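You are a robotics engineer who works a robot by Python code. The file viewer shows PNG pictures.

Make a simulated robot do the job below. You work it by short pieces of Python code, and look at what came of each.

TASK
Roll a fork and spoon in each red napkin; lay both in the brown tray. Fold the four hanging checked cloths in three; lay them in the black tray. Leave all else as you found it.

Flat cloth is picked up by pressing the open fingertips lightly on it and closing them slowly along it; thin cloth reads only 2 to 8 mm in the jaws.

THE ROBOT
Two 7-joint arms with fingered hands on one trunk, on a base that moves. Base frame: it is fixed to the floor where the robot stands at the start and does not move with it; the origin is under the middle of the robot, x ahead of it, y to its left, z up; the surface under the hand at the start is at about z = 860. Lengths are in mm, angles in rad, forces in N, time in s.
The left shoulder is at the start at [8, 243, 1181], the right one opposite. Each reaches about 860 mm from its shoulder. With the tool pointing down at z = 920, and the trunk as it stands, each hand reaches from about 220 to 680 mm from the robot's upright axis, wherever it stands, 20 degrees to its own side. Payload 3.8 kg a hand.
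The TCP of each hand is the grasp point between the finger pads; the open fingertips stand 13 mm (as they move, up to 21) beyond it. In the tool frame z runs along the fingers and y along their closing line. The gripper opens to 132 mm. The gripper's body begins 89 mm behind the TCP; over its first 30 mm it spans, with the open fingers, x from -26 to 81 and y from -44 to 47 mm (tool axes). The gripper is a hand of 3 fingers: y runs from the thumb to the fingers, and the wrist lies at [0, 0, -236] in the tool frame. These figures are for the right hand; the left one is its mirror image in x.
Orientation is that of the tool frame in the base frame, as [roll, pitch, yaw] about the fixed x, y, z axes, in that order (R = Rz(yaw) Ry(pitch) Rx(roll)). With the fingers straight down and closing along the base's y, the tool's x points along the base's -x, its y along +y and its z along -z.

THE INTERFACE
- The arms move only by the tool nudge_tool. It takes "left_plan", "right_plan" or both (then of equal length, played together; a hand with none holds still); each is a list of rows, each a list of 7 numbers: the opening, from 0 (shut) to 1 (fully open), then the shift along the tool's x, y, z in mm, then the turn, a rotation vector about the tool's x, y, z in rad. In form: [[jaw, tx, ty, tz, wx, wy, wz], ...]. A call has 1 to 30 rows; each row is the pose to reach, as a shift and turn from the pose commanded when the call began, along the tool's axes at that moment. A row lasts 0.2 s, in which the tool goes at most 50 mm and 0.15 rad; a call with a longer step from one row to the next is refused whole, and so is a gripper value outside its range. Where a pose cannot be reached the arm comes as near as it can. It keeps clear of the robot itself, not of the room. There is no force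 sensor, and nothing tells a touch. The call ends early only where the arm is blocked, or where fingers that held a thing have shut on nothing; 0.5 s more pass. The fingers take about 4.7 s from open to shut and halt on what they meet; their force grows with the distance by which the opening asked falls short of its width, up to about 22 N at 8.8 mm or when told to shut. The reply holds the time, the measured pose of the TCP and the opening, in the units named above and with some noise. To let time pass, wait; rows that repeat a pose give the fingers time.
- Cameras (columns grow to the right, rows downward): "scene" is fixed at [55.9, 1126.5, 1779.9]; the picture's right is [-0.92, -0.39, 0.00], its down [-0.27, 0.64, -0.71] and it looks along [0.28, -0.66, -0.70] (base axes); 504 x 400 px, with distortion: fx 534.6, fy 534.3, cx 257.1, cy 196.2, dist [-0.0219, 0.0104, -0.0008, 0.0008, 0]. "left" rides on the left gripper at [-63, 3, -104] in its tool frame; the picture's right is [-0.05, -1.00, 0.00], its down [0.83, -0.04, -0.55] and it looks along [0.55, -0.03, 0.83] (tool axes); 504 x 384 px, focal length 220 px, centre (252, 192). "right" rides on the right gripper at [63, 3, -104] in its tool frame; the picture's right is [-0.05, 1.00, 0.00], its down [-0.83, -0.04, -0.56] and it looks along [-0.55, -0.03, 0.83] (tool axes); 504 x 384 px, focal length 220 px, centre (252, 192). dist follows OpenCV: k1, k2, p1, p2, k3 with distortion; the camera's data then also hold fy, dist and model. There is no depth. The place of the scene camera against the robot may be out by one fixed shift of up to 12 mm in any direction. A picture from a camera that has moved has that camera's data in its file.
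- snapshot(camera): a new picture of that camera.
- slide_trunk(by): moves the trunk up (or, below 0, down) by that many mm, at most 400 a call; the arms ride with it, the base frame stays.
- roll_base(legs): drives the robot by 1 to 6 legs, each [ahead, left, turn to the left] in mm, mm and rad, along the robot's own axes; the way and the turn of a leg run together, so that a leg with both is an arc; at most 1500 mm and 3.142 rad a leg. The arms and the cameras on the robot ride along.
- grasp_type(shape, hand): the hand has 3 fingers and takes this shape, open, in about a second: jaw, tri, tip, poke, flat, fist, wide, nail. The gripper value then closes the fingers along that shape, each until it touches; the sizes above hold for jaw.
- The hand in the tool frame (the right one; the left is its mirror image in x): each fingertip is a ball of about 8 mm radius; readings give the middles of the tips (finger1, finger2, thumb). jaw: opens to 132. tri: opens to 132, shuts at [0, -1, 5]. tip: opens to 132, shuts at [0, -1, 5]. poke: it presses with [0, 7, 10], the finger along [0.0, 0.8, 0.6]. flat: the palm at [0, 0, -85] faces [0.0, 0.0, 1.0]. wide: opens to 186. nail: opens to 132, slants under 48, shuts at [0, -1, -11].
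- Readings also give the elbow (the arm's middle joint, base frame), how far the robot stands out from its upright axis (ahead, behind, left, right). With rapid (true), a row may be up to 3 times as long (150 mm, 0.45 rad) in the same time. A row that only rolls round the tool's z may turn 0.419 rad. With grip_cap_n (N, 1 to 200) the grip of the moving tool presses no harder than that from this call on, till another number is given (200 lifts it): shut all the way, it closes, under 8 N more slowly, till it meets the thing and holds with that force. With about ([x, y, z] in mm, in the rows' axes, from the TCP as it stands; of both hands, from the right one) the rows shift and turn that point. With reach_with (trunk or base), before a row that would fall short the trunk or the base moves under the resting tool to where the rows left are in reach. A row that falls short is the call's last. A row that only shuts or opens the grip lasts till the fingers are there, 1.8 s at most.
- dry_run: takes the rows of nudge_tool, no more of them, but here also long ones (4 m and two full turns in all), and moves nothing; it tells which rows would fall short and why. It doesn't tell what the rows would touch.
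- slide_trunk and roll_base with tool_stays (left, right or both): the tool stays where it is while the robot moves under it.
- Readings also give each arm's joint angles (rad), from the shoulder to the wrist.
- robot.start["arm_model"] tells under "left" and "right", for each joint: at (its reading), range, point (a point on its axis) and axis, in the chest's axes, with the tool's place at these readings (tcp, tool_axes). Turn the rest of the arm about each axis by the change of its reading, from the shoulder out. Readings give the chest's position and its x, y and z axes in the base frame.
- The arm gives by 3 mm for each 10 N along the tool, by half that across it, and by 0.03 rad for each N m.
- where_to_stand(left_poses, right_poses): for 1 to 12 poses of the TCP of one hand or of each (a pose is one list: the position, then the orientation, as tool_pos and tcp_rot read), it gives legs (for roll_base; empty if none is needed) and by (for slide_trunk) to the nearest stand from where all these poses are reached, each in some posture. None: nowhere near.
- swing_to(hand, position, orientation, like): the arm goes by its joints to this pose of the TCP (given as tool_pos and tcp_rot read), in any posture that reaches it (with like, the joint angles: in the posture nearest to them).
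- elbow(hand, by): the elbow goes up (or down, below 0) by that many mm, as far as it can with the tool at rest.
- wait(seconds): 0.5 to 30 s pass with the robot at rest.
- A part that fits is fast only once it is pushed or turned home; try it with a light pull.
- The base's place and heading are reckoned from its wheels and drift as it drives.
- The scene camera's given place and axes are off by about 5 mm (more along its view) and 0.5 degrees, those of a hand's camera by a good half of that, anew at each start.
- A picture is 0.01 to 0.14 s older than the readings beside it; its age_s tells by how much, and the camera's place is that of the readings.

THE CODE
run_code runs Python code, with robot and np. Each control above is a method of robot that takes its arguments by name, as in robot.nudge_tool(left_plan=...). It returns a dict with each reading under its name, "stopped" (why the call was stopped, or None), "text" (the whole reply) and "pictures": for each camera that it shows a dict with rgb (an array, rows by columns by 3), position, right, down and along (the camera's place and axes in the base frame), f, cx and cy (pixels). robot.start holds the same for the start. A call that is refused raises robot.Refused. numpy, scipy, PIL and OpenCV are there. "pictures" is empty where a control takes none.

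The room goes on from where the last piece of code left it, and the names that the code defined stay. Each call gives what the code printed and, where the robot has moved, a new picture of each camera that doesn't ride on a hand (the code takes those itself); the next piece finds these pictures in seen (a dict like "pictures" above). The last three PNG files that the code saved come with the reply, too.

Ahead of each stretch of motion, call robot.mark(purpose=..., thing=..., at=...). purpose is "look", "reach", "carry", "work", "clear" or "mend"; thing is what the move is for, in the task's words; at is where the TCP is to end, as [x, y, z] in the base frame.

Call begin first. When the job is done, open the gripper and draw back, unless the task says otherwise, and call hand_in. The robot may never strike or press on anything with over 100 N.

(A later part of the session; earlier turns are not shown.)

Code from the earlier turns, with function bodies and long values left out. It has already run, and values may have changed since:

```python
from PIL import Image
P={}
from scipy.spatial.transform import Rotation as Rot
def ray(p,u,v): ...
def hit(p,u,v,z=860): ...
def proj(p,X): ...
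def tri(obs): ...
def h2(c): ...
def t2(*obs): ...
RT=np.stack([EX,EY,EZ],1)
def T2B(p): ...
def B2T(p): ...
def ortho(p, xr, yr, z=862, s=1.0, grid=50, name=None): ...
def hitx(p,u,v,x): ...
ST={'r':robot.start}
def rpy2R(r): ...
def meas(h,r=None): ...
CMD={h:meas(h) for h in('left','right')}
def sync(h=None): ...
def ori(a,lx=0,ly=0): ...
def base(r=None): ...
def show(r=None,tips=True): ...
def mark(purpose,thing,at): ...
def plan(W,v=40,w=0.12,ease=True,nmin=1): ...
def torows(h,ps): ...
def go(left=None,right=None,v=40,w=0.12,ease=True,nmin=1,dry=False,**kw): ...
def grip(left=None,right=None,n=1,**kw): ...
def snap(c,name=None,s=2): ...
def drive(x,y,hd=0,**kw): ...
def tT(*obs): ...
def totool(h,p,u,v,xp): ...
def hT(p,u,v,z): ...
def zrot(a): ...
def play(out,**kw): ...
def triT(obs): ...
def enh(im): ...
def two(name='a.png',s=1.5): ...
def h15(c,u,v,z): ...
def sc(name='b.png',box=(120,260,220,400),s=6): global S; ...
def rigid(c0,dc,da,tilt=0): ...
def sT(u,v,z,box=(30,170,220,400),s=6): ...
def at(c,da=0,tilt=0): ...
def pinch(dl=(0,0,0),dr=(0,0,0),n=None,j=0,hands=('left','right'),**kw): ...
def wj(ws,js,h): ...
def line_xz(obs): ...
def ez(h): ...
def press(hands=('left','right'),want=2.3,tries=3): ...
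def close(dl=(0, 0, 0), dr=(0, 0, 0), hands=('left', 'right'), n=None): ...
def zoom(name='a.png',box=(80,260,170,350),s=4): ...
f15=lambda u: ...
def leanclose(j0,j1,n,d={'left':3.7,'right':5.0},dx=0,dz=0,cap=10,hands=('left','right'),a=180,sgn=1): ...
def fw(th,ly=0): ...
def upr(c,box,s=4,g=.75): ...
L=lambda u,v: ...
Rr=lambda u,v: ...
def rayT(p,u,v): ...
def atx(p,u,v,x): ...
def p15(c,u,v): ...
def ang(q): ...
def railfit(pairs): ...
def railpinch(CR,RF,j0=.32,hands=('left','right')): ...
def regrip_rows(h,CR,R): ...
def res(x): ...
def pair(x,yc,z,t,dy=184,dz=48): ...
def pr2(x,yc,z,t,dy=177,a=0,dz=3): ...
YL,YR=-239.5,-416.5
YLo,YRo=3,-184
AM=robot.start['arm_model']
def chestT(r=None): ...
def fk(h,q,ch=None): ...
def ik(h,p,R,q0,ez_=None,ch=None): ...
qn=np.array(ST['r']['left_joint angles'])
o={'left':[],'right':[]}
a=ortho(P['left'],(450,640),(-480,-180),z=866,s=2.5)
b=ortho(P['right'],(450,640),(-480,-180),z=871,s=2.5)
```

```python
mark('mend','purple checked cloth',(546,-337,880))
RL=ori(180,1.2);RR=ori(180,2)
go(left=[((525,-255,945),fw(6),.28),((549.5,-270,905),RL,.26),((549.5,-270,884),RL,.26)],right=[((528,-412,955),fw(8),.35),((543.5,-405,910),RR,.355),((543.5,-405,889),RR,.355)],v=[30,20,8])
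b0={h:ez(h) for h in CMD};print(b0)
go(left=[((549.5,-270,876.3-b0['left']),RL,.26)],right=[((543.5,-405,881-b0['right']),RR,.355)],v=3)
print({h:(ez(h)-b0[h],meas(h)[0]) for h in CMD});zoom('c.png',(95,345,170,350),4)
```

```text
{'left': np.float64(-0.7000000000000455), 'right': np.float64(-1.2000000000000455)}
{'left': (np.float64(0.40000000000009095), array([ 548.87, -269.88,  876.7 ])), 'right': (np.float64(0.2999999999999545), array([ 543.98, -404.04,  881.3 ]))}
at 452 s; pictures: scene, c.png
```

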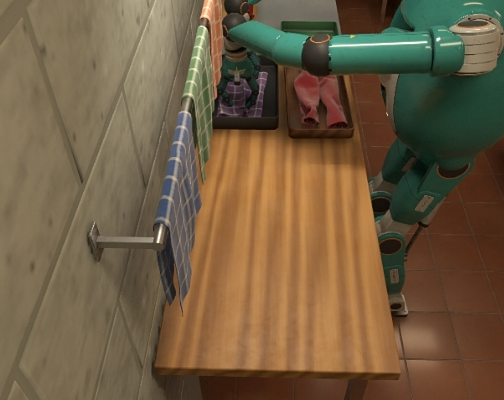

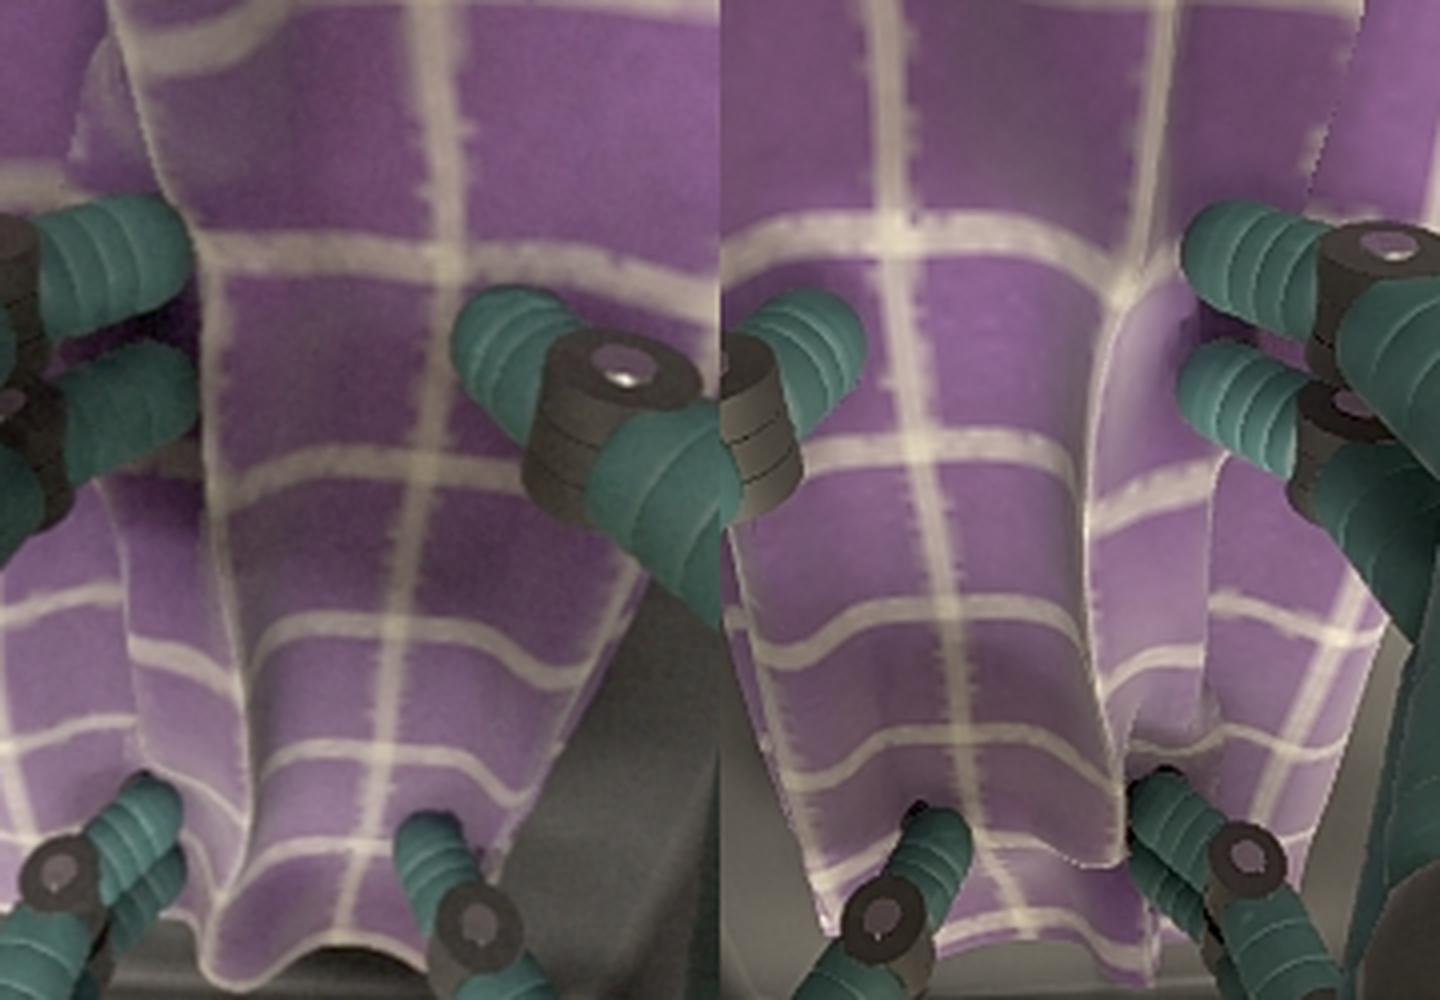

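```python
pl=CMD['left'][0]-[0,0,1.8];pr=CMD['right'][0]-[0,0,1.8]
o={'left':[(pl,RL,.26)],'right':[(pr,RR,.355)]}
for i in range(1,8):
    f=i/7
    o['left'].append((pl+[-16*f,0,.2*f],RL,.26+32/132*f));o['right'].append((pr+[-13.5*f,0,.3*f],RR,.355+27/132*f))
r=play(o);show(tips=False);two('a.png')
```

```text
left [ 534.16 -269.59  876.  ] err [0.66 0.41 0.6 ] 0.4 gap 67.9 q [1.55, 0.31, -1.33, 0.97, -1.64, 1.45, 0.96] elb [ 345.8   -44.23 1153.  ]
right [ 530.66 -403.76  880.8 ] err [0.66 1.24 0.1 ] 0.3 gap 76.1 q [1.62, 0.74, -1.63, 1.31, 1.76, -1.26, -2.3] elb [ 331.89 -597.17 1208.9 ]
t 453.8 base [1.48, -256.311, 0.0] chest [ -16.77 -256.57 1184.1 ]
at 454 s; pictures: scene, a.png
```

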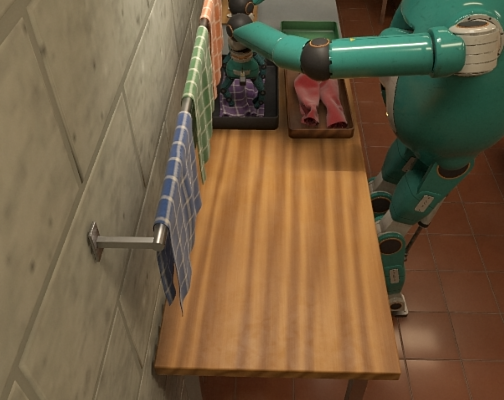

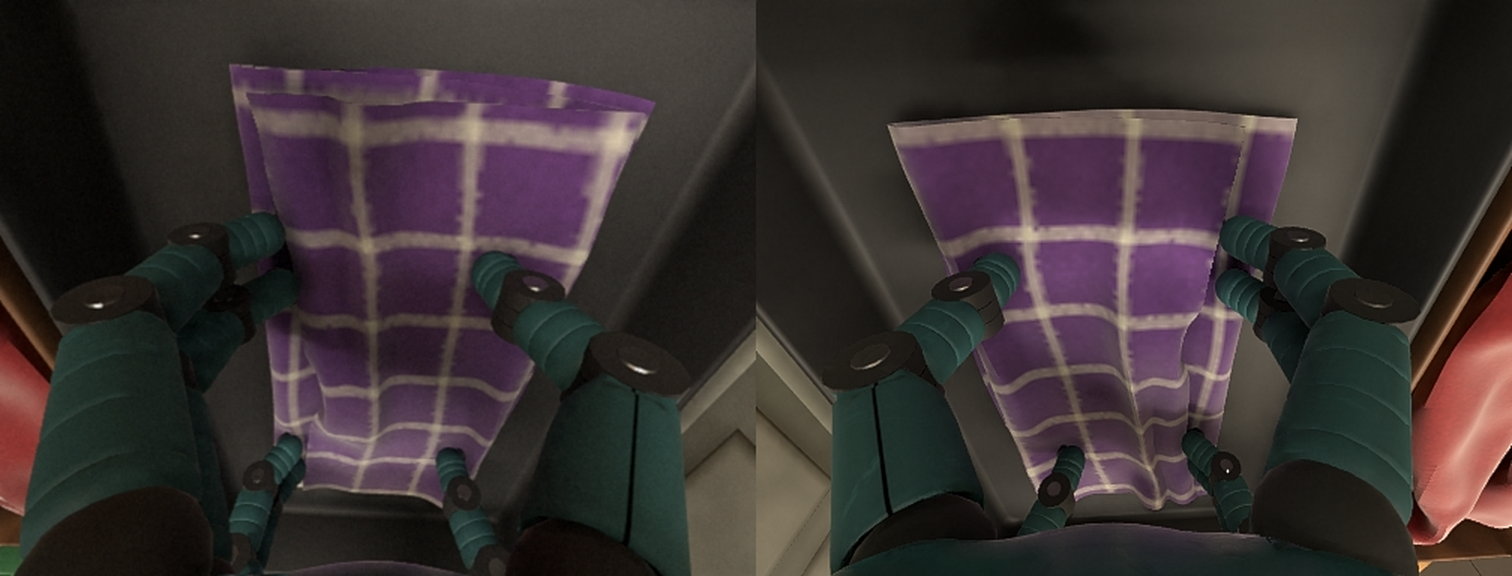

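```python
mark('clear','purple checked cloth',(480,-320,1020))
go(left=[((534,-270,895),RL,.5),((505,-240,965),fw(12),.42),((470,-195,1010),fw(25),.36)],right=[((530,-405,900),RR,.55),((512,-425,980),fw(16),.45),((490,-440,1040),fw(35),.36)],v=[12,28,28])
two('c.png');sc('b.png',(45,135,205,285),10)
def swing(h,p,R,like):
    r=robot.swing_to(hand=h,position=[float(x) for x in T2B(p)],orientation=[float(x) for x in Rot.from_matrix(RT@R).as_euler('xyz')],like=[float(x) for x in like]);ST['r']=r;sync(h);return r
mark('reach','orange checked cloth',(490,-90,1080))
r=swing('left',(490,YLo,1080),fw(110),[0.74,1.25,-1.22,2.28,-1.01,-1.4,-1.19]);show(tips=False)
go(right=[((490,-330,1075),fw(70),.36),((490,YRo,1080),fw(110),.36)],dry=True)
```

```text
Traceback (most recent call last):
  File "code163", line 7, in <module>
    r=swing('left',(490,YLo,1080),fw(110),[0.74,1.25,-1.22,2.28,-1.01,-1.4,-1.19]);show(tips=False)
  File "code163", line 5, in swing
    r=robot.swing_to(hand=h,position=[float(x) for x in T2B(p)],orientation=[float(x) for x in Rot.from_matrix(RT@R).as_euler('xyz')],like=[float(x) for x in like]);ST['r']=r;sync(h);return r
Refused: it found no way there; nothing moved
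at 457 s; pictures: scene, c.png, b.png
```

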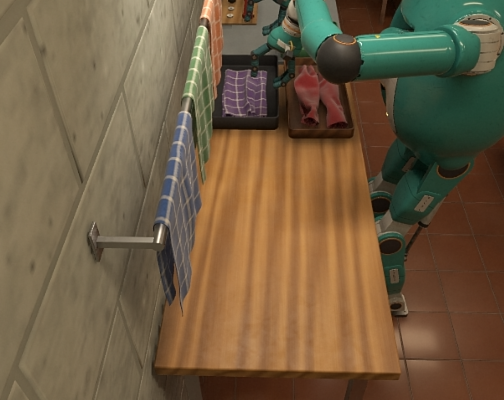

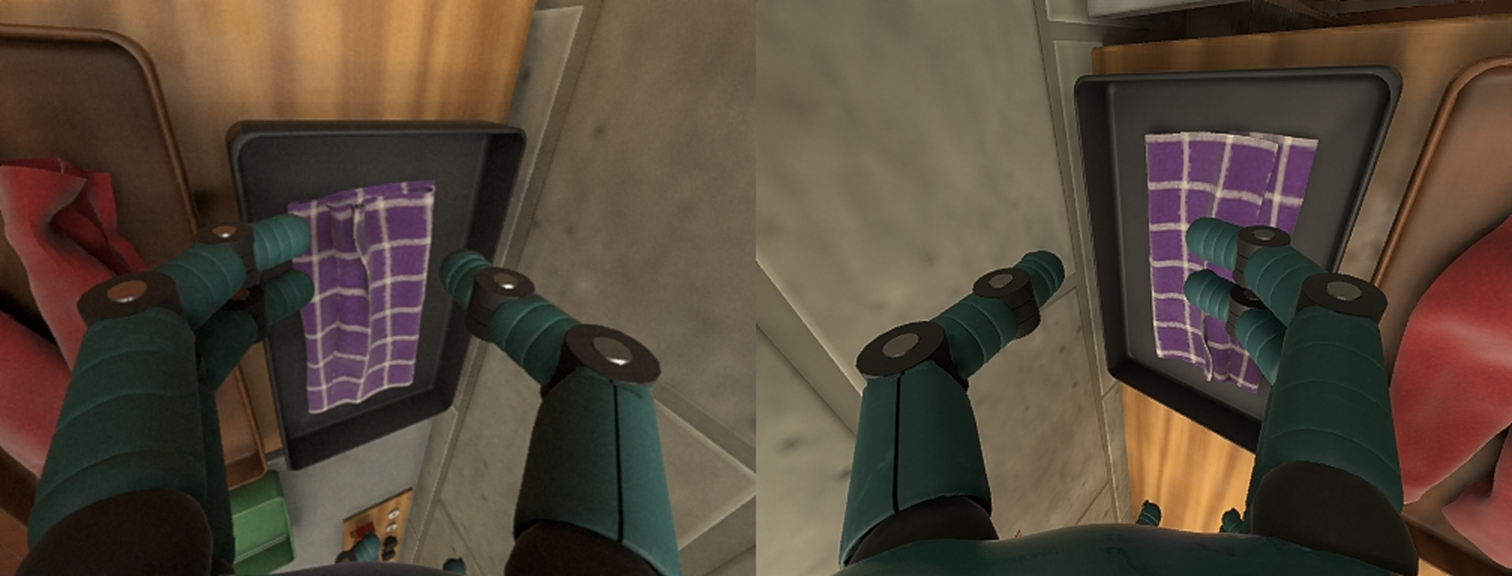

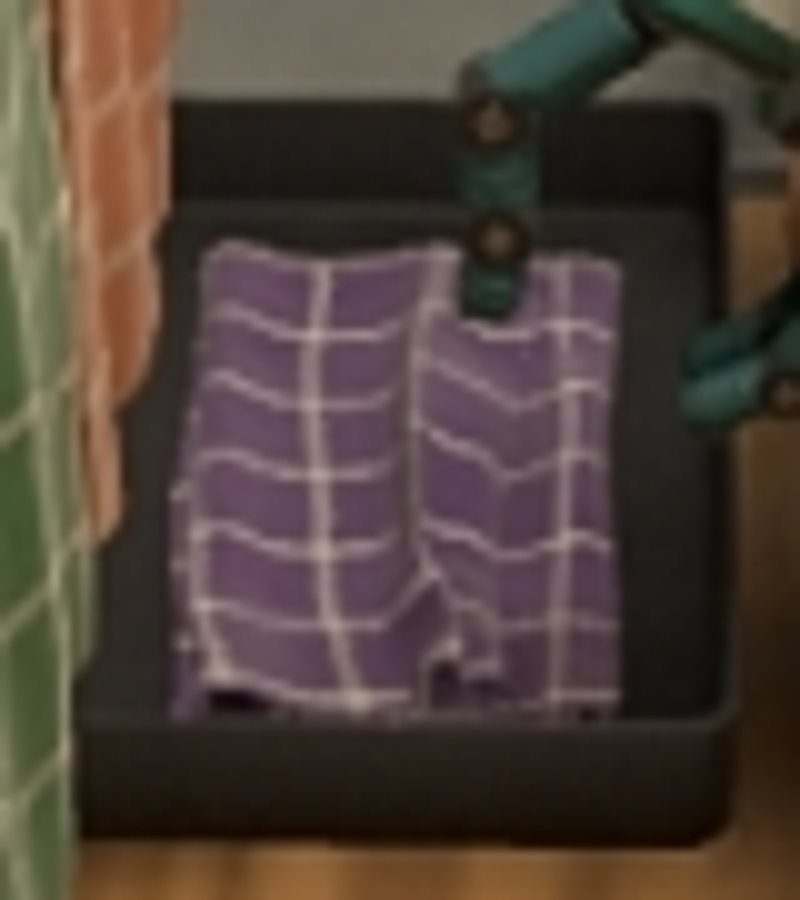

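```python
q1=np.array(ST['r']['left_joint angles']);print(q1,[ (round(a,2),round(b,2)) for a,b in AM['left']['range']])
pr_,Rr_,ptsr=fk('right',ST['r']['right_joint angles']);print(pr_,ptsr[5],ptsr[3])
for E,th,e in [((490,3,1080),110,1100),((490,3,1080),110,1180),((500,-60,1060),80,1180),((480,-150,1030),30,1230)]:
    q2,c2,el2=ik('left',np.array(E,float),fw(th),np.array([0.86,1.16,-1.07,2.04,-0.86+(110-th)*.025,-1.17,-1.19]),e);print(E,th,q2,el2,round(c2,1))
    for f in np.linspace(0,1,7):
        p,R,pts=fk('left',q1+(q2-q1)*f);print('   ',p.round(),R[:,2],pts[5].round())
```

```text
[ 1.65  0.83 -1.3   1.99 -1.9   1.49  1.54] [(-1.15, 2.97), (-0.4, 2.57), (-2.57, 2.57), (0.03, 2.51), (-2.86, 2.86), (-2.01, 2.01), (-3.0, 3.0)]
[ 492.41 -439.86 1038.05] [ 358.09 -440.93 1232.51] [ 244.23 -707.41 1306.33]
(490, 3, 1080) 110 [ 0.74  1.25 -1.22  2.29 -1.01 -1.4  -1.19] [ 159.72  263.03 1100.  ] 0.0
    [ 471. -195. 1009.] [ 0.42 -0.   -0.91] [ 371. -194. 1224.]
    [ 420. -265.  973.] [ 0.19 -0.45 -0.87] [ 374. -158. 1179.]
    [ 388. -313.  998.] [ 0.08 -0.81 -0.58] [ 368. -122. 1136.]
    [ 399. -315. 1053.] [ 0.19 -0.97 -0.17] [ 354.  -87. 1095.]
    [ 444. -258. 1099.] [ 0.48 -0.86  0.18] [ 331.  -55. 1057.]
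    [ 488. -144. 1108.] [ 0.79 -0.51  0.35] [ 302.  -24. 1025.]
    [ 490.    3. 1080.] [ 0.94 -0.    0.34] [268.   3. 999.]
(490, 3, 1080) 110 [ 1.29  1.26 -1.89  2.29 -0.92 -1.7  -0.98] [ 223.66  237.14 1180.  ] 0.0
    [ 471. -195. 1009.] [ 0.42 -0.   -0.91] [ 371. -194. 1224.]
    [ 418. -264.  969.] [ 0.2  -0.42 -0.88] [ 372. -163. 1178.]
    [ 382. -313.  985.] [ 0.07 -0.77 -0.63] [ 366. -130. 1134.]
    [ 391. -322. 1034.] [ 0.17 -0.95 -0.25] [ 352.  -96. 1093.]
    [ 440. -270. 1078.] [ 0.47 -0.88  0.09] [ 330.  -62. 1056.]
    [ 491. -154. 1092.] [ 0.8  -0.53  0.29] [ 302.  -28. 1025.]
    [ 490.    3. 1080.] [ 0.94 -0.    0.34] [268.   3. 999.]
(500, -60, 1060) 80 [ 1.27  1.21 -1.45  2.46 -0.15 -1.52 -1.34] [ 236.22  226.85 1180.  ] 0.0
    [ 471. -195. 1009.] [ 0.42 -0.   -0.91] [ 371. -194. 1224.]
    [ 385. -279.  989.] [ 0.1  -0.46 -0.88] [ 362. -170. 1198.]
    [ 330. -340. 1041.] [-0.08 -0.82 -0.56] [ 349. -145. 1173.]
    [ 347. -355. 1116.] [ 0.06 -0.99 -0.15] [ 333. -122. 1151.]
    [ 420. -310. 1155.] [ 0.45 -0.89  0.1 ] [ 314. -100. 1131.]
    [ 492. -204. 1128.] [ 0.85 -0.53  0.06] [ 292.  -79. 1114.]
    [ 500.  -60. 1060.] [ 0.98 -0.   -0.17] [ 267.  -60. 1101.]
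(480, -150, 1030) 30 [ 1.57  0.96 -1.21  2.1   1.16 -1.53 -1.66] [ 304.25  143.48 1230.  ] 0.0
    [ 471. -195. 1009.] [ 0.42 -0.   -0.91] [ 371. -194. 1224.]
    [ 363. -308. 1023.] [-0.03 -0.51 -0.86] [ 370. -187. 1226.]
    [ 323. -389. 1128.] [-0.2  -0.89 -0.42] [ 369. -179. 1228.]
    [ 389. -407. 1226.] [ 0.09 -1.   -0.02] [ 367. -172. 1229.]
    [ 500. -359. 1225.] [ 0.57 -0.82 -0.03] [ 366. -165. 1231.]
    [ 547. -264. 1128.] [ 0.78 -0.45 -0.44] [ 364. -157. 1233.]
    [ 480. -150. 1030.] [ 0.5   0.   -0.87] [ 362. -150. 1235.]
at 457 s; pictures: none, as the robot has not moved
```

```python
res_=[]
for yaw in(-15,-25,-35):
  for y in(-90,-50,-10):
    for th in(95,110):
      for e in(1100,1160):
        R=zrot(yaw)@fw(th);E=np.array([480,y,1075.])
        q2,c2,el2=ik('left',E,R,np.array([0.8,1.3,-1.2,2.2,-0.9,-.8,-1.19]),e)
        ps=np.array([fk('left',q1+(q2-q1)*f)[0] for f in np.linspace(0,1,13)])
        if c2<1 and q2[5]<-.3: res_.append((ps[:,1].min().round(),ps[:,2].min().round(),ps[:,0].max().round(),yaw,y,th,e,q2))
for r_ in sorted(res_,key=lambda r:-r[0])[:12]: print(r_)
```

```text
(np.float64(-219.0), np.float64(972.0), np.float64(482.0), -35, -10, 95, 1160, array([ 0.33,  1.54, -0.64,  2.2 , -1.45, -0.46, -0.39]))
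(np.float64(-236.0), np.float64(965.0), np.float64(492.0), -35, -10, 110, 1160, array([ 0.72,  1.49, -1.23,  2.09, -1.64, -0.94, -0.29]))
(np.float64(-238.0), np.float64(971.0), np.float64(480.0), -35, -50, 95, 1160, array([ 0.57,  1.51, -0.9 ,  2.27, -1.19, -0.54, -0.67]))
(np.float64(-242.0), np.float64(971.0), np.float64(499.0), -35, -10, 110, 1100, array([ 0.32,  1.35, -0.7 ,  2.07, -1.79, -0.69, -0.23]))
(np.float64(-245.0), np.float64(973.0), np.float64(480.0), -25, -10, 95, 1160, array([ 0.43,  1.53, -0.78,  2.32, -0.99, -0.66, -0.88]))
(np.float64(-254.0), np.float64(974.0), np.float64(480.0), -35, -50, 95, 1100, array([ 0.29,  1.34, -0.51,  2.25, -1.06, -0.33, -0.91]))
(np.float64(-256.0), np.float64(963.0), np.float64(482.0), -35, -50, 110, 1160, array([ 0.9 ,  1.42, -1.43,  2.14, -1.51, -0.99, -0.45]))
(np.float64(-257.0), np.float64(963.0), np.float64(484.0), -25, -10, 110, 1160, array([ 0.81,  1.46, -1.36,  2.19, -1.38, -1.07, -0.6 ]))
(np.float64(-258.0), np.float64(968.0), np.float64(484.0), -35, -50, 110, 1100, array([ 0.49,  1.33, -0.89,  2.13, -1.61, -0.73, -0.45]))
(np.float64(-262.0), np.float64(975.0), np.float64(480.0), -25, -10, 95, 1100, array([ 0.17,  1.35, -0.42,  2.3 , -0.84, -0.47, -1.14]))
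(np.float64(-262.0), np.float64(968.0), np.float64(485.0), -25, -10, 110, 1100, array([ 0.38,  1.35, -0.81,  2.17, -1.44, -0.81, -0.65]))
(np.float64(-264.0), np.float64(971.0), np.float64(480.0), -35, -90, 95, 1160, array([ 0.81,  1.44, -1.14,  2.31, -1.02, -0.65, -0.87]))
at 457 s; pictures: none, as the robot has not moved
```

```python
try:
    r=swing('left',(480,-10,1075),zrot(-25)@fw(105),[0.6,1.45,-1.05,2.22,-1.25,-0.9,-0.7]);show(tips=False)
    go(left=[((500,0,1078),zrot(-10)@fw(110),.36),((525,YLo,1085),fw(112),.36)],right=[((490,-330,1075),fw(70),.36),((525,YRo,1085),fw(112),.36)],dry=True)
except robot.Refused as e: print(e)
```

```text
it found no way there; nothing moved
at 457 s; pictures: scene
```

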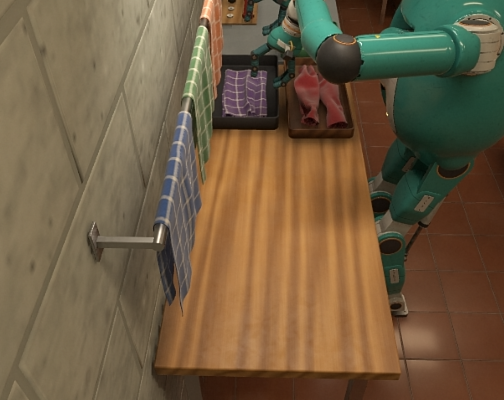

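```python
def evalsw(q1,q2):
    ps=np.array([fk('left',q1+(q2-q1)*f)[0] for f in np.linspace(0,1,17)]);a,b=ps[0],ps[-1];d=b-a
    t=np.clip((ps-a)@d/(d@d),0,1);dev=np.linalg.norm(ps-a-np.outer(t,d),axis=1).max()
    return round(min(a[2],b[2])-ps[:,2].min()),round(dev),round(ps[:,1].min()),round(ps[:,0].max())
res_=[]
for yaw in(0,-25,-40):
  for y in(-100,-10):
    for z in(1080,1150):
     for th in(80,105):
      for e in(1100,1180,1250):
        R=zrot(yaw)@fw(th);E=np.array([480,y,z])
        q2,c2,el2=ik('left',E,R,np.array([0.8,1.3,-1.2,2.2,-0.7,-.8,-1.19]),e)
        if c2<1 and q2[5]<-.25 and q2[3]<2.45: res_.append((evalsw(q1,q2),yaw,y,z,th,e,q2))
for r_ in sorted(res_,key=lambda r:r[0][0]+.15*r[0][1])[:14]: print(r_)
```

```text
((15, 43, -230, 515), -40, -10, 1150, 105, 1100, array([ 0.15,  1.33, -0.2 ,  2.15, -2.01, -0.27,  0.15]))
((22, 30, -217, 502), -40, -10, 1150, 105, 1180, array([ 0.38,  1.59, -0.59,  2.17, -1.69, -0.56, -0.05]))
((26, 29, -206, 490), -40, -10, 1150, 105, 1250, array([ 1.22,  1.72, -1.59,  2.19, -1.6 , -0.82, -0.09]))
((30, 35, -195, 481), -40, -10, 1080, 80, 1250, array([ 0.9 ,  1.78, -1.15,  2.22, -1.51, -0.27, -0.1 ]))
((16, 132, -236, 480), -25, -10, 1150, 80, 1250, array([ 0.47,  1.78, -0.41,  2.42,  0.06, -0.45, -1.45]))
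((26, 77, -248, 480), -25, -10, 1150, 105, 1180, array([ 0.48,  1.58, -0.73,  2.35, -1.05, -0.75, -0.77]))
((31, 47, -230, 514), -40, -10, 1080, 105, 1100, array([ 0.23,  1.35, -0.51,  2.06, -2.01, -0.5 ,  0.05]))
((16, 149, -254, 480), -40, -100, 1150, 80, 1250, array([ 1.2 ,  1.65, -1.13,  2.38, -0.  , -0.33, -1.44]))
((26, 87, -261, 480), -40, -100, 1150, 105, 1180, array([ 0.9 ,  1.48, -1.12,  2.3 , -1.2 , -0.66, -0.61]))
((24, 106, -270, 480), -25, -10, 1150, 105, 1100, array([ 0.19,  1.34, -0.31,  2.34, -0.91, -0.5 , -1.05]))
((25, 109, -276, 480), -40, -100, 1150, 105, 1100, array([ 0.5 ,  1.29, -0.6 ,  2.28, -1.08, -0.39, -0.85]))
((31, 70, -237, 480), -25, -10, 1150, 105, 1250, array([ 1.32,  1.68, -1.71,  2.37, -1.13, -0.99, -0.61]))
((14, 185, -268, 482), -25, -10, 1150, 80, 1180, array([ 0.25,  1.56, -0.08,  2.4 ,  0.45, -0.52, -1.96]))
((30, 84, -258, 480), -40, -100, 1150, 105, 1250, array([ 1.5 ,  1.5 , -1.84,  2.31, -1.24, -0.92, -0.48]))
at 457 s; pictures: none, as the robot has not moved
```

```python
for yaw,E,like in [(-25,(480,-10,1150),[0.48,1.58,-0.73,2.35,-1.05,-0.75,-0.77]),(-40,(480,-10,1150),[0.38,1.59,-0.59,2.17,-1.69,-0.56,-0.05])]:
    try:
        r=swing('left',E,zrot(yaw)@fw(105),like);show(tips=False);break
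    except robot.Refused as e: print(yaw,e)
```

```text
-25 it found no way there; nothing moved
-40 it found no way there; nothing moved
at 457 s; pictures: scene
```

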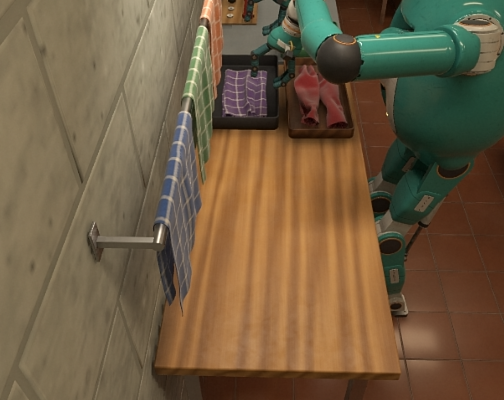

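```python
q2=np.array([0.6,1.45,-1.05,2.22,-1.25,-0.9,-0.7]);q2,_,_=ik('left',np.array([480,-10,1085.]),zrot(-25)@fw(105),q2,1150)
wp=[fk('left',q1+(q2-q1)*f)[:2] for f in np.linspace(0,1,13)[1:]]
W=[(p,R,.36) for p,R in wp]+[((525,YLo,1085),fw(112),.36),((585,YLo,1115),fw(112),.36)]
r=go(left=W,dry=True);print(r['text'][900:]);print([k for k in r.keys()])
r=go(left=W+[((480,YLo,1250),fw(80),0),((370,YLo,1310),fw(40),0),((470,-230,1270),fw(45),0)],dry=True)
```

```text
28 rows; every row is in reach
left fingertips at the last pose, as now bent (base frame): [[555.0, 234.0, 1086.0], [564.0, 211.0, 1086.0], [537.0, 214.0, 1145.0]]

['stopped', 'text', 'every row is in reach', 'left fingertips at the last pose, as now bent (base frame)', 'pictures']
57 rows; left hand would fall short: row 20, 21, 22, 23, 24, 25, 26, 27, 28, 29, 30 (row 20: the arm would meet the robot's body; short by 51.0 mm and 0.14 rad; another posture of the arm reaches the last pose; with reach_with the robot looks for a place from which the rows are in reach)
left fingertips at the last pose, as now bent (base frame): [[502.0, -37.0, 1244.0], [511.0, -60.0, 1244.0], [549.0, -32.0, 1289.0]]
at 457 s; pictures: scene
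```

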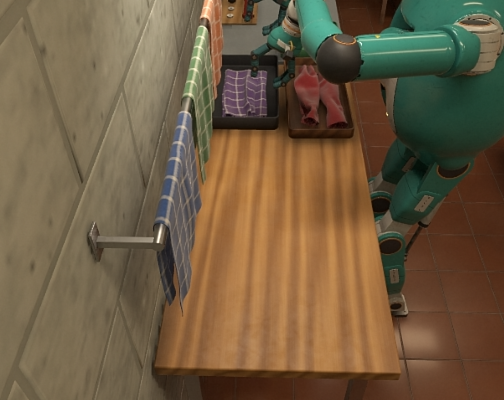

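```python
back=[((545,YLo,1170),fw(80),0),((480,YLo,1270),fw(45),0),((365,YLo,1310),fw(20),0),((470,-230,1270),fw(35),0),((600,-240,1120),fw(35),0),((470,-240,1000),fw(20),0),((590,-240,890),fw(10),0)]
r=go(left=W+back,dry=True)
WR=[((490,-400,1060),fw(55),.36),((490,-330,1075),fw(75),.36),((525,YRo,1085),fw(112),.36),((585,YRo,1115),fw(112),.36)]
backR=[((p[0],p[1]-187,p[2]),R,0) for p,R,_ in back]
r=go(left=[(None,None,None)]*0+W+back,right=[(CMD['right'][0],CMD['right'][1],.36)]*10+WR+backR,dry=True)
```

```text
71 rows; left hand would fall short: row 15, 16, 17, 18, 19, 20, 21, 22, 23, 24, 25, 26, 27, 28, 29, 30 (row 15: the arm would meet the robot's body; short by 29.0 mm and 0.262 rad; another posture of the arm reaches the last pose; with reach_with the robot looks for a place from which the rows are in reach)
left fingertips at the last pose, as now bent (base frame): [[604.0, -8.0, 878.0], [613.0, -30.0, 878.0], [667.0, 4.0, 890.0]]
75 rows; left hand would fall short: row 16, 17, 18, 19, 20, 21, 22, 23, 24, 25, 26, 27, 28, 29, 30 (row 16: the arm would meet the robot's body; short by 20.0 mm and 0.175 rad; another posture of the arm reaches the last pose; with reach_with the robot looks for a place from which the rows are in reach)
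left fingertips at the last pose, as now bent (base frame): [[604.0, -8.0, 878.0], [613.0, -30.0, 878.0], [667.0, 4.0, 890.0]]
right fingertips at the last pose, as now bent (base frame): [[681.0, -204.0, 878.0], [672.0, -181.0, 878.0], [736.0, -169.0, 889.0]]
at 457 s; pictures: scene
```

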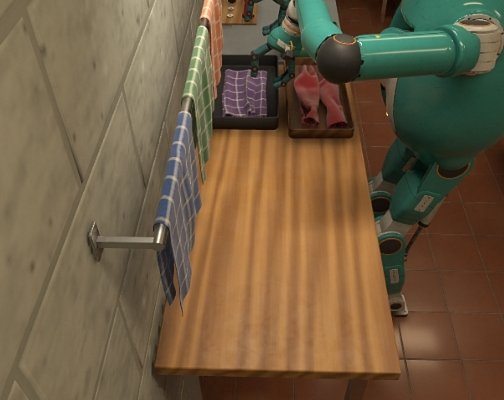

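```python
q2,_,_=ik('left',np.array([480,-10,1085.]),zrot(-30)@fw(103),np.array([0.6,1.45,-1.05,2.22,-1.25,-0.9,-0.7]),1150)
fs=np.linspace(0,1,13)[1:];qs=[q1+(q2-q1)*f for f in fs];print(q2,[round(q[5],2) for q in qs])
k=[i for i,q in enumerate(qs) if q[5]>.2][-1]
r=go(left=[fk('left',q)[:2]+(.36,) for q in qs[:k+1]],v=40,w=.13)
print(qs[k]);show(tips=False)
```

```text
[ 0.44  1.5  -0.82  2.22 -1.38 -0.7  -0.54] [np.float64(1.31), np.float64(1.13), np.float64(0.95), np.float64(0.76), np.float64(0.58), np.float64(0.4), np.float64(0.22), np.float64(0.03), np.float64(-0.15), np.float64(-0.33), np.float64(-0.51), np.float64(-0.7)]
[ 0.94  1.22 -1.02  2.12 -1.6   0.22  0.33]
left [ 454.82 -205.09 1013.8 ] err [ 1.06  0.52 -0.9 ] 0.3 gap 47.9 q [0.95, 1.22, -1.03, 2.12, -1.57, 0.22, 0.3] elb [ 199.85  247.12 1129.9 ]
right [ 492.45 -439.59 1038.4 ] err [ 2.45  0.41 -1.6 ] 0.5 gap 47.5 q [1.85, 1.24, -1.62, 2.19, 1.16, -1.17, -1.67] elb [ 243.98 -706.64 1307.  ]
t 459.9 base [1.48, -256.311, 0.0] chest [ -16.68 -256.61 1184.4 ]
at 460 s; pictures: scene
```

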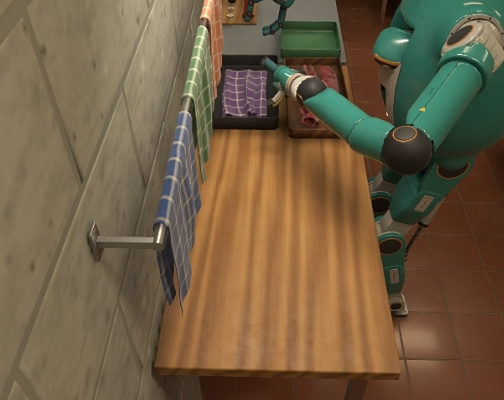

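```python
rest=[fk('left',q)[:2]+(.36,) for q in qs[k+1:]]
n=len(rest);pR,RR_=CMD['right']
WR=[((490,-440+110*((i+1)/n)**1.5,1040+35*(i+1)/n),fw(35+35*(i+1)/n),.36) for i in range(n)]
r=go(left=rest,right=WR,v=40,w=.13);show(tips=False)
go(left=[((525,YLo,1085),fw(112),.36),((585,YLo,1115),fw(112),.36)]+back,right=[((525,YRo,1085),fw(112),.36),((585,YRo,1115),fw(112),.36)]+backR,dry=True)
```

```text
left [ 480.69   -9.45 1084.4 ] err [ 0.72  0.64 -1.12] 0.3 gap 47.9 q [0.02, 0.86, -0.05, 2.19, -2.23, 0.05, -0.02] elb [ 15.85 229.   968.  ]
right [ 491.92 -329.4  1073.3 ] err [ 1.92  0.6  -1.7 ] 0.3 gap 47.5 q [1.81, 0.81, -1.69, 2.34, 0.4, -1.69, -1.08] elb [ 322.65 -598.81 1274.  ]
t 462.7 base [1.48, -256.311, 0.0] chest [ -16.68 -256.61 1184.4 ]
49 rows; left hand would fall short: row 8, 9, 10, 11, 12, 13, 14, 15, 16, 17, 18, 19, 20, 21, 22, 23, 24, 25, 26, 27, 28, 29, 30 (row 8: the arm would meet the robot's body; short by 21.0 mm and 0.175 rad; another posture of the arm reaches the last pose; with reach_with the robot looks for a place from which the rows are in reach)
left fingertips at the last pose, as now bent (base frame): [[604.0, -8.0, 878.0], [613.0, -30.0, 878.0], [667.0, 4.0, 890.0]]
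right fingertips at the last pose, as now bent (base frame): [[681.0, -204.0, 878.0], [672.0, -181.0, 878.0], [736.0, -169.0, 889.0]]
at 463 s; pictures: scene
```

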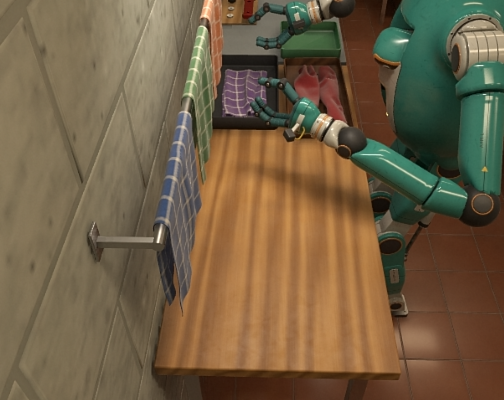

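```python
q1=np.array(ST['r']['left_joint angles'])
E=np.array([515,YLo,1085.]);R=fw(108)
for e in(980,1030):
    q2,c2,el=ik('left',E,R,q1*[1,1,1,1,0,0,1]+[.2,0,-.2,0,-1.2,-.5,-1],e);print(q2,c2,el,evalsw(q1,q2))
q2,c2,el=ik('left',E,R,q1*[1,1,1,1,0,0,1]+[.2,0,-.2,0,-1.2,-.5,-1],1010)
try:
    r=swing('left',E,R,q2);show(tips=False)
except robot.Refused as e: print(e)
```

```text
[ 0.3   0.91 -0.53  2.22 -0.96 -0.9  -1.54] 6.756133494516626e-23 [ 92.25 224.96 980.  ] (0, 65, -37, 515)
[ 0.45  1.07 -0.75  2.23 -0.96 -1.08 -1.39] 3.5526475793028376e-23 [ 121.56  249.4  1030.  ] (0, 80, -54, 515)
left [ 514.09    3.14 1094.4 ] err [0. 0. 0.] 0.0 gap 47.9 q [0.44, 1.07, -0.71, 2.24, -0.95, -1.07, -1.41] elb [ 120.26  249.31 1027.  ]
right [ 491.85 -329.59 1073.3 ] err [ 1.85  0.41 -1.7 ] 0.3 gap 47.5 q [1.81, 0.81, -1.69, 2.34, 0.4, -1.69, -1.08] elb [ 322.54 -599.09 1272.9 ]
t 465.8 base [1.48, -256.311, 0.0] chest [ -16.23 -256.57 1184.  ]
at 466 s; pictures: scene
```

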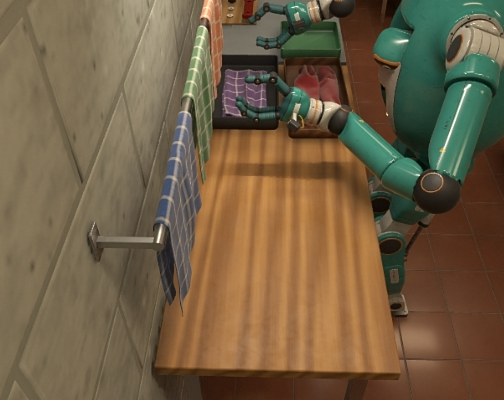

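```python
go(left=[((525,YLo,1085),fw(112),.36),((585,YLo,1115),fw(112),.36)]+back,right=[((525,YRo,1085),fw(112),.36),((585,YRo,1115),fw(112),.36)]+backR,dry=True)
r=snap('left');print(B2T(r['position']), meas('left')[0]+meas('left')[1]@[-63,3,-104])
```

```text
49 rows; every row is in reach
left fingertips at the last pose, as now bent (base frame): [[604.0, -8.0, 879.0], [613.0, -31.0, 879.0], [667.0, 3.0, 891.0]]
right fingertips at the last pose, as now bent (base frame): [[681.0, -204.0, 878.0], [672.0, -181.0, 878.0], [736.0, -169.0, 889.0]]
[ 416.33   65.29 1056.7 ] [ 416.61   66.11 1057.98]
at 466 s; pictures: scene
```

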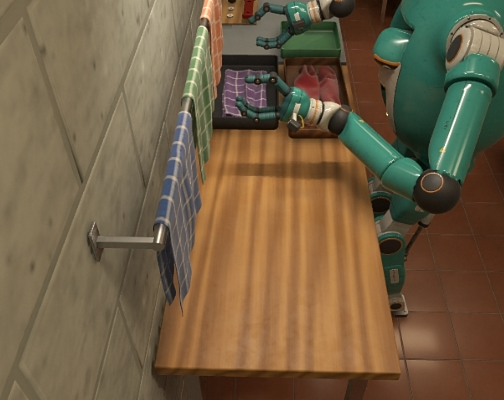

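```python
mark('reach','orange checked cloth',(540,-90,1090))
go(left=[((520,YLo,1090),fw(110),.36),((535,YLo,1088),fw(112),.36)],right=[((505,-240,1082),fw(95),.36),((535,YRo,1088),fw(112),.36)],v=30,w=.12)
show();two('a.png')
```

```text
left [ 534.8     2.54 1087.5 ] err [-0.2  -0.46 -0.5 ] 0.4 gap 47.9 q [0.46, 1.0, -0.72, 2.12, -1.07, -1.02, -1.33] elb [ 129.97  235.73 1013.  ]
   tips [[-11.9, 31.9, 4.8], [12.1, 30.8, 4.4], [0.1, -32.6, 4.1]]
right [ 536.71 -183.05 1085.9 ] err [ 1.71  0.95 -2.1 ] 0.1 gap 47.5 q [1.75, 0.17, -1.97, 1.61, -0.18, -1.98, -0.95] elb [ 338.97 -412.2  1189.  ]
   tips [[12.1, 32.0, 4.9], [-12.1, 31.5, 4.2], [-0.6, -32.9, 3.7]]
t 468.8 base [1.48, -256.311, 0.0] chest [ -16.35 -256.31 1183.9 ]
at 469 s; pictures: scene, a.png
```

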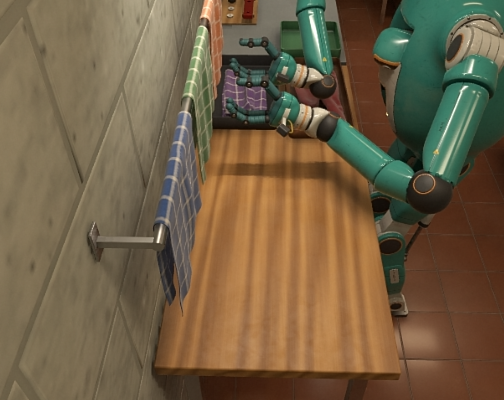

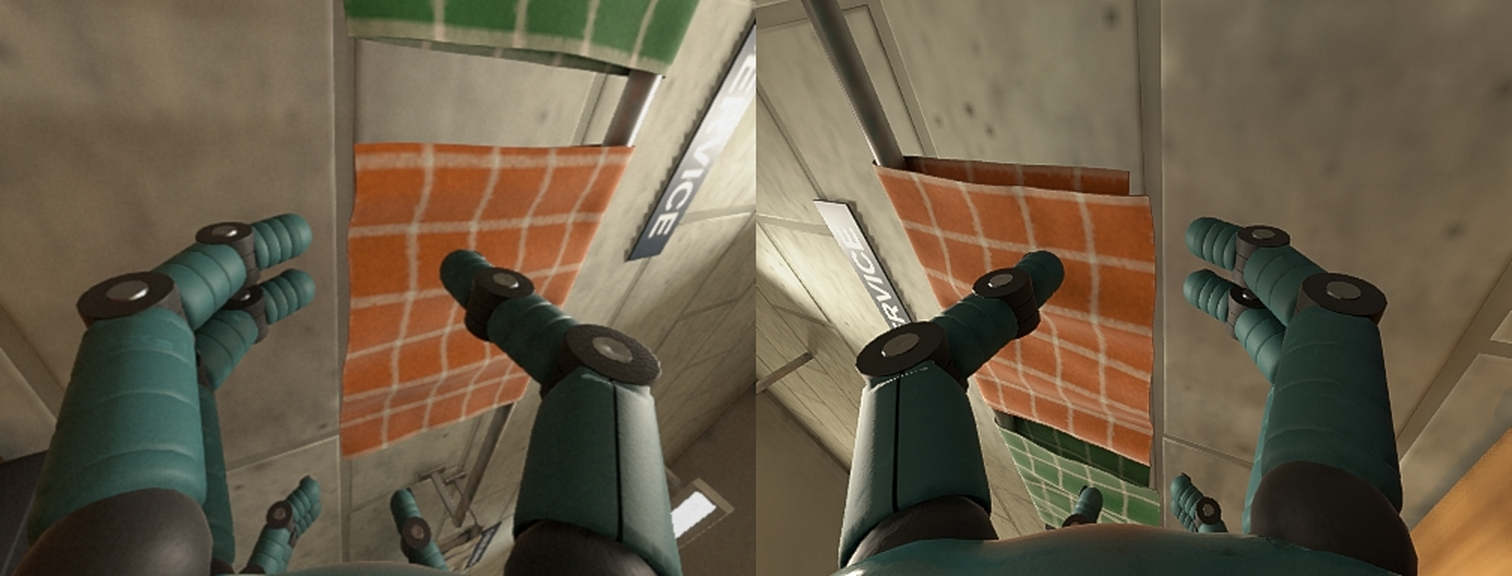

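```python
Image.fromarray(np.hstack([upr('left',(85,315,200,330),5,.8),upr('right',(95,325,170,300),5,.6)])).save('a.png');PL1,PR1=P['left'],P['right']
```

```text
at 469 s; pictures: a.png
```

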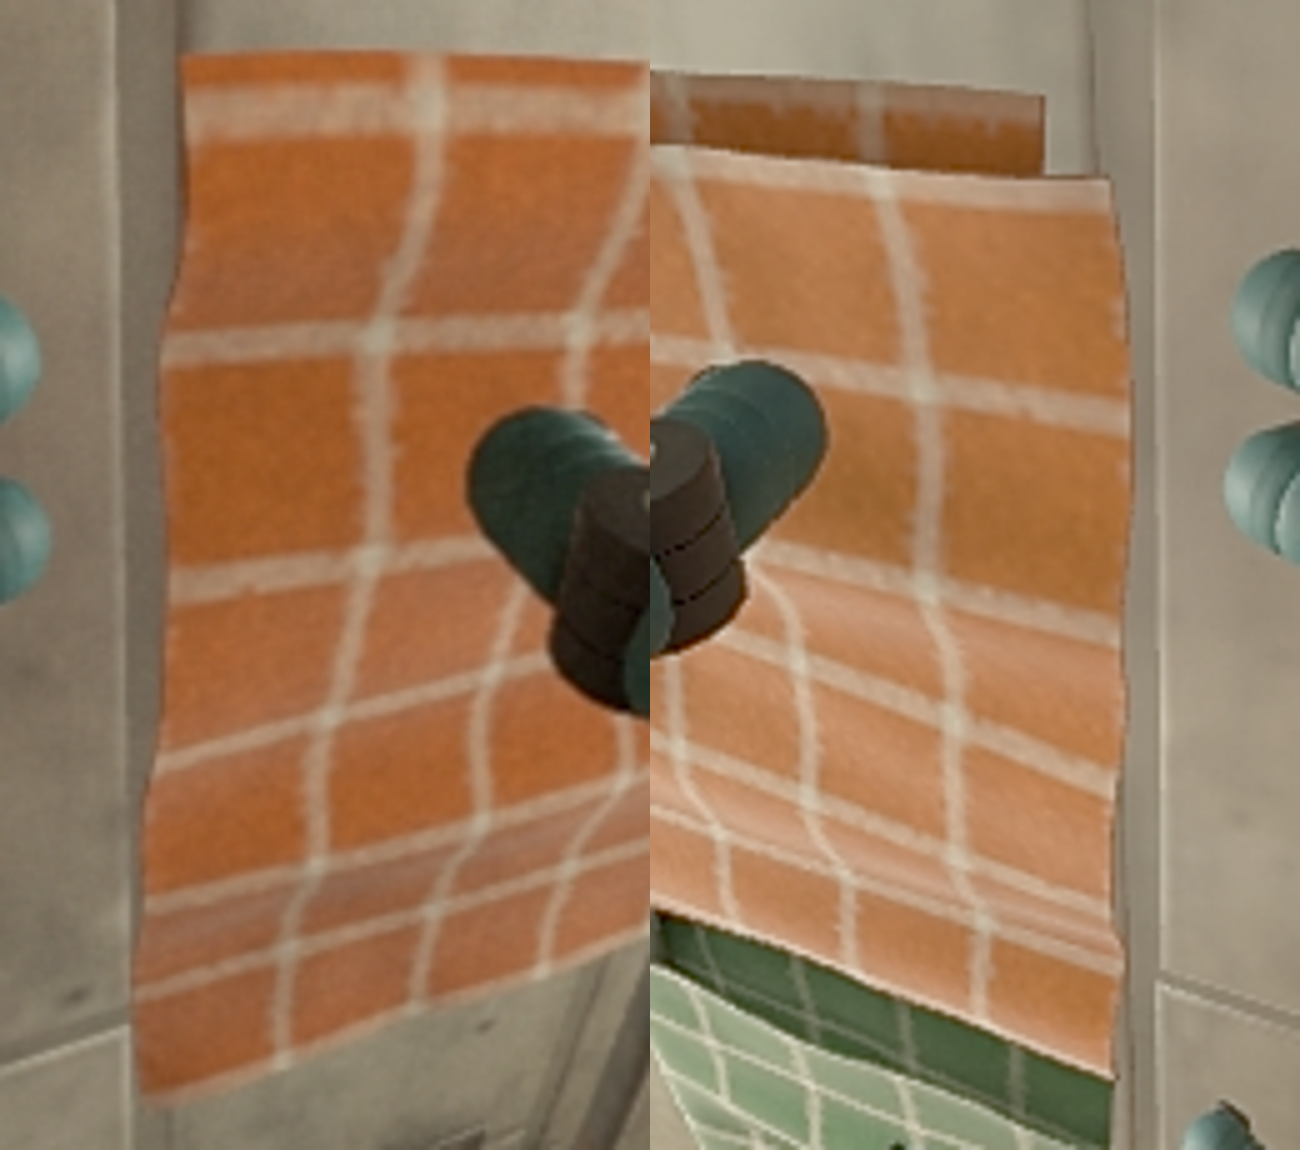

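```python
L1=lambda u,v:(PL1,200+(u+.5)/5-.5,85+(v+.5)/5-.5);R1=lambda u,v:(PR1,170+(u-650+.5)/5-.5,95+(v+.5)/5-.5)
for n,a,b in [('cornerL',(183,55),(1113,1080)),('v1',(187,112),(1113,1068)),('v2',(162,348),(1120,968)),('v3',(168,590),(1110,910)),('v4',(157,763),(1117,778)),('v5',(146,905),(1120,630)),('v6',(136,993),(1130,420)),('cornerR',(142,1107),(1110,180))]:
    print(n,triT([L1(*a),R1(*b)]))
for x in(598,604,610): print('back',atx(*R1(1044,96),x))
print(triT([R1(1044,96),L(168,70)]),triT([R1(1110,180),L(90,47)]))
```

```text
cornerL (array([ 582.26,   36.98, 1098.24]), [4.4, 4.4])
v1 (array([ 581.63,   30.14, 1098.23]), [4.0, 4.0])
v2 (array([ 586.83,   -5.53, 1096.88]), [4.4, 4.4])
v3 (array([ 576.08,  -43.39, 1094.35]), [4.4, 4.4])
v4 (array([ 577.21,  -83.27, 1092.42]), [4.1, 4.1])
v5 (array([ 576.31, -121.6 , 1090.11]), [4.5, 4.5])
v6 (array([ 582.39, -159.31, 1089.51]), [4.7, 4.7])
cornerR (array([ 577.59, -198.42, 1089.41]), [5.0, 5.0])
back [ 598.   -202.82 1112.57]
back [ 604.   -201.17 1115.21]
back [ 610.   -199.52 1117.85]
(array([ 598.42, -204.4 , 1112.95]), [1.7, 1.7]) (array([ 579.47, -199.22, 1095.7 ]), [1.8, 1.8])
at 469 s; pictures: none, as the robot has not moved
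```

```python
for h in('left','right'):
    p,R=meas(h);t=ST['r'][h+'_fingertips']
    for k in t:
        X=T2B(p+R@np.array(k));uv,zz=proj(P[h],np.array([X]));print(h,k,((uv[0]+.5)*1.5-.5+[756*(h=='right'),0]).round(),round(8*220/zz[0]*1.5,1))
print(atx(*L1(187,112),582),atx(*L1(183,55),582),atx(*L1(178,230),584),atx(*L1(162,348),587))
print(atx(*R1(1110,180),578),atx(*R1(1126,300),579),atx(*R1(1130,420),582))
Image.fromarray(np.hstack([upr('left',(135,225,170,340),4,.6),upr('right',(135,225,165,335),4,.6)])).save('a.png')
```

```text
left [-11.9, 31.9, 4.8] [293. 232.] 22.3
left [12.1, 30.8, 4.4] [301. 288.] 20.1
left [0.1, -32.6, 4.1] [465. 270.] 20.9
right [12.1, 32.0, 4.9] [1223.  234.] 22.6
right [-12.1, 31.5, 4.2] [1216.  292.] 20.4
right [-0.6, -32.9, 3.7] [1047.  274.] 21.2
[ 582.     30.49 1094.11] [ 582.     37.45 1093.48] [ 584.     14.21 1093.68] [ 587.    -4.8 1092.3]
[ 578.   -197.85 1094.94] [ 579.   -180.33 1093.43] [ 582.   -158.78 1094.3 ]
at 469 s; pictures: a.png
```

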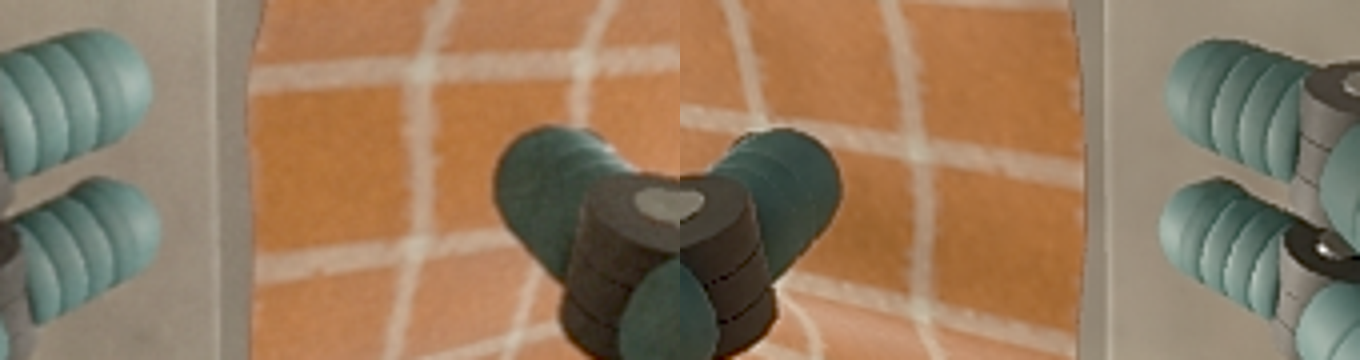

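```python
sync()
RH=fw(112)
def tcpF(F,j,R=None):
    R=RH if R is None else R
    return np.array(F,float)-4.6*R[:,2]-(8+66*j)*R[:,1]
HEM={'left':np.array([585,11,1094.7]),'right':np.array([579.5,-175,1089.5])}
def hookrows(H,seq,R=None): return [(tcpF(H+np.array([dx,0,dz]),j,R),RH if R is None else R,j) for dx,dz,j in seq]
HK=[(-20,-27,.36),(-5,-22,.36),(7,-16,.36),(12,-9,.36),(13,0,.36),(12,7,.36)]
mark('reach','orange checked cloth',tcpF(HEM['left']+[12,-93,7],.36))
r=play({h:hookrows(HEM[h],HK) for h in HEM});show(tips=False);two('a.png');zoom('b.png',(95,275,170,350))
```

```text
left [ 581.16   11.76 1129.3 ] err [ 0.32  0.76 -0.12] 0.2 gap 47.9 q [0.59, 1.02, -0.68, 2.04, -0.91, -0.95, -1.37] elb [ 161.35  233.31 1035.  ]
right [ 574.98 -174.74 1123.8 ] err [-0.36  0.26 -0.42] 0.2 gap 47.5 q [1.82, 0.2, -1.93, 1.53, -0.14, -1.84, -0.96] elb [ 339.04 -414.48 1214.  ]
t 470.4 base [1.48, -256.311, 0.0] chest [ -16.7  -256.38 1184.1 ]
at 471 s; pictures: scene, a.png, b.png
```

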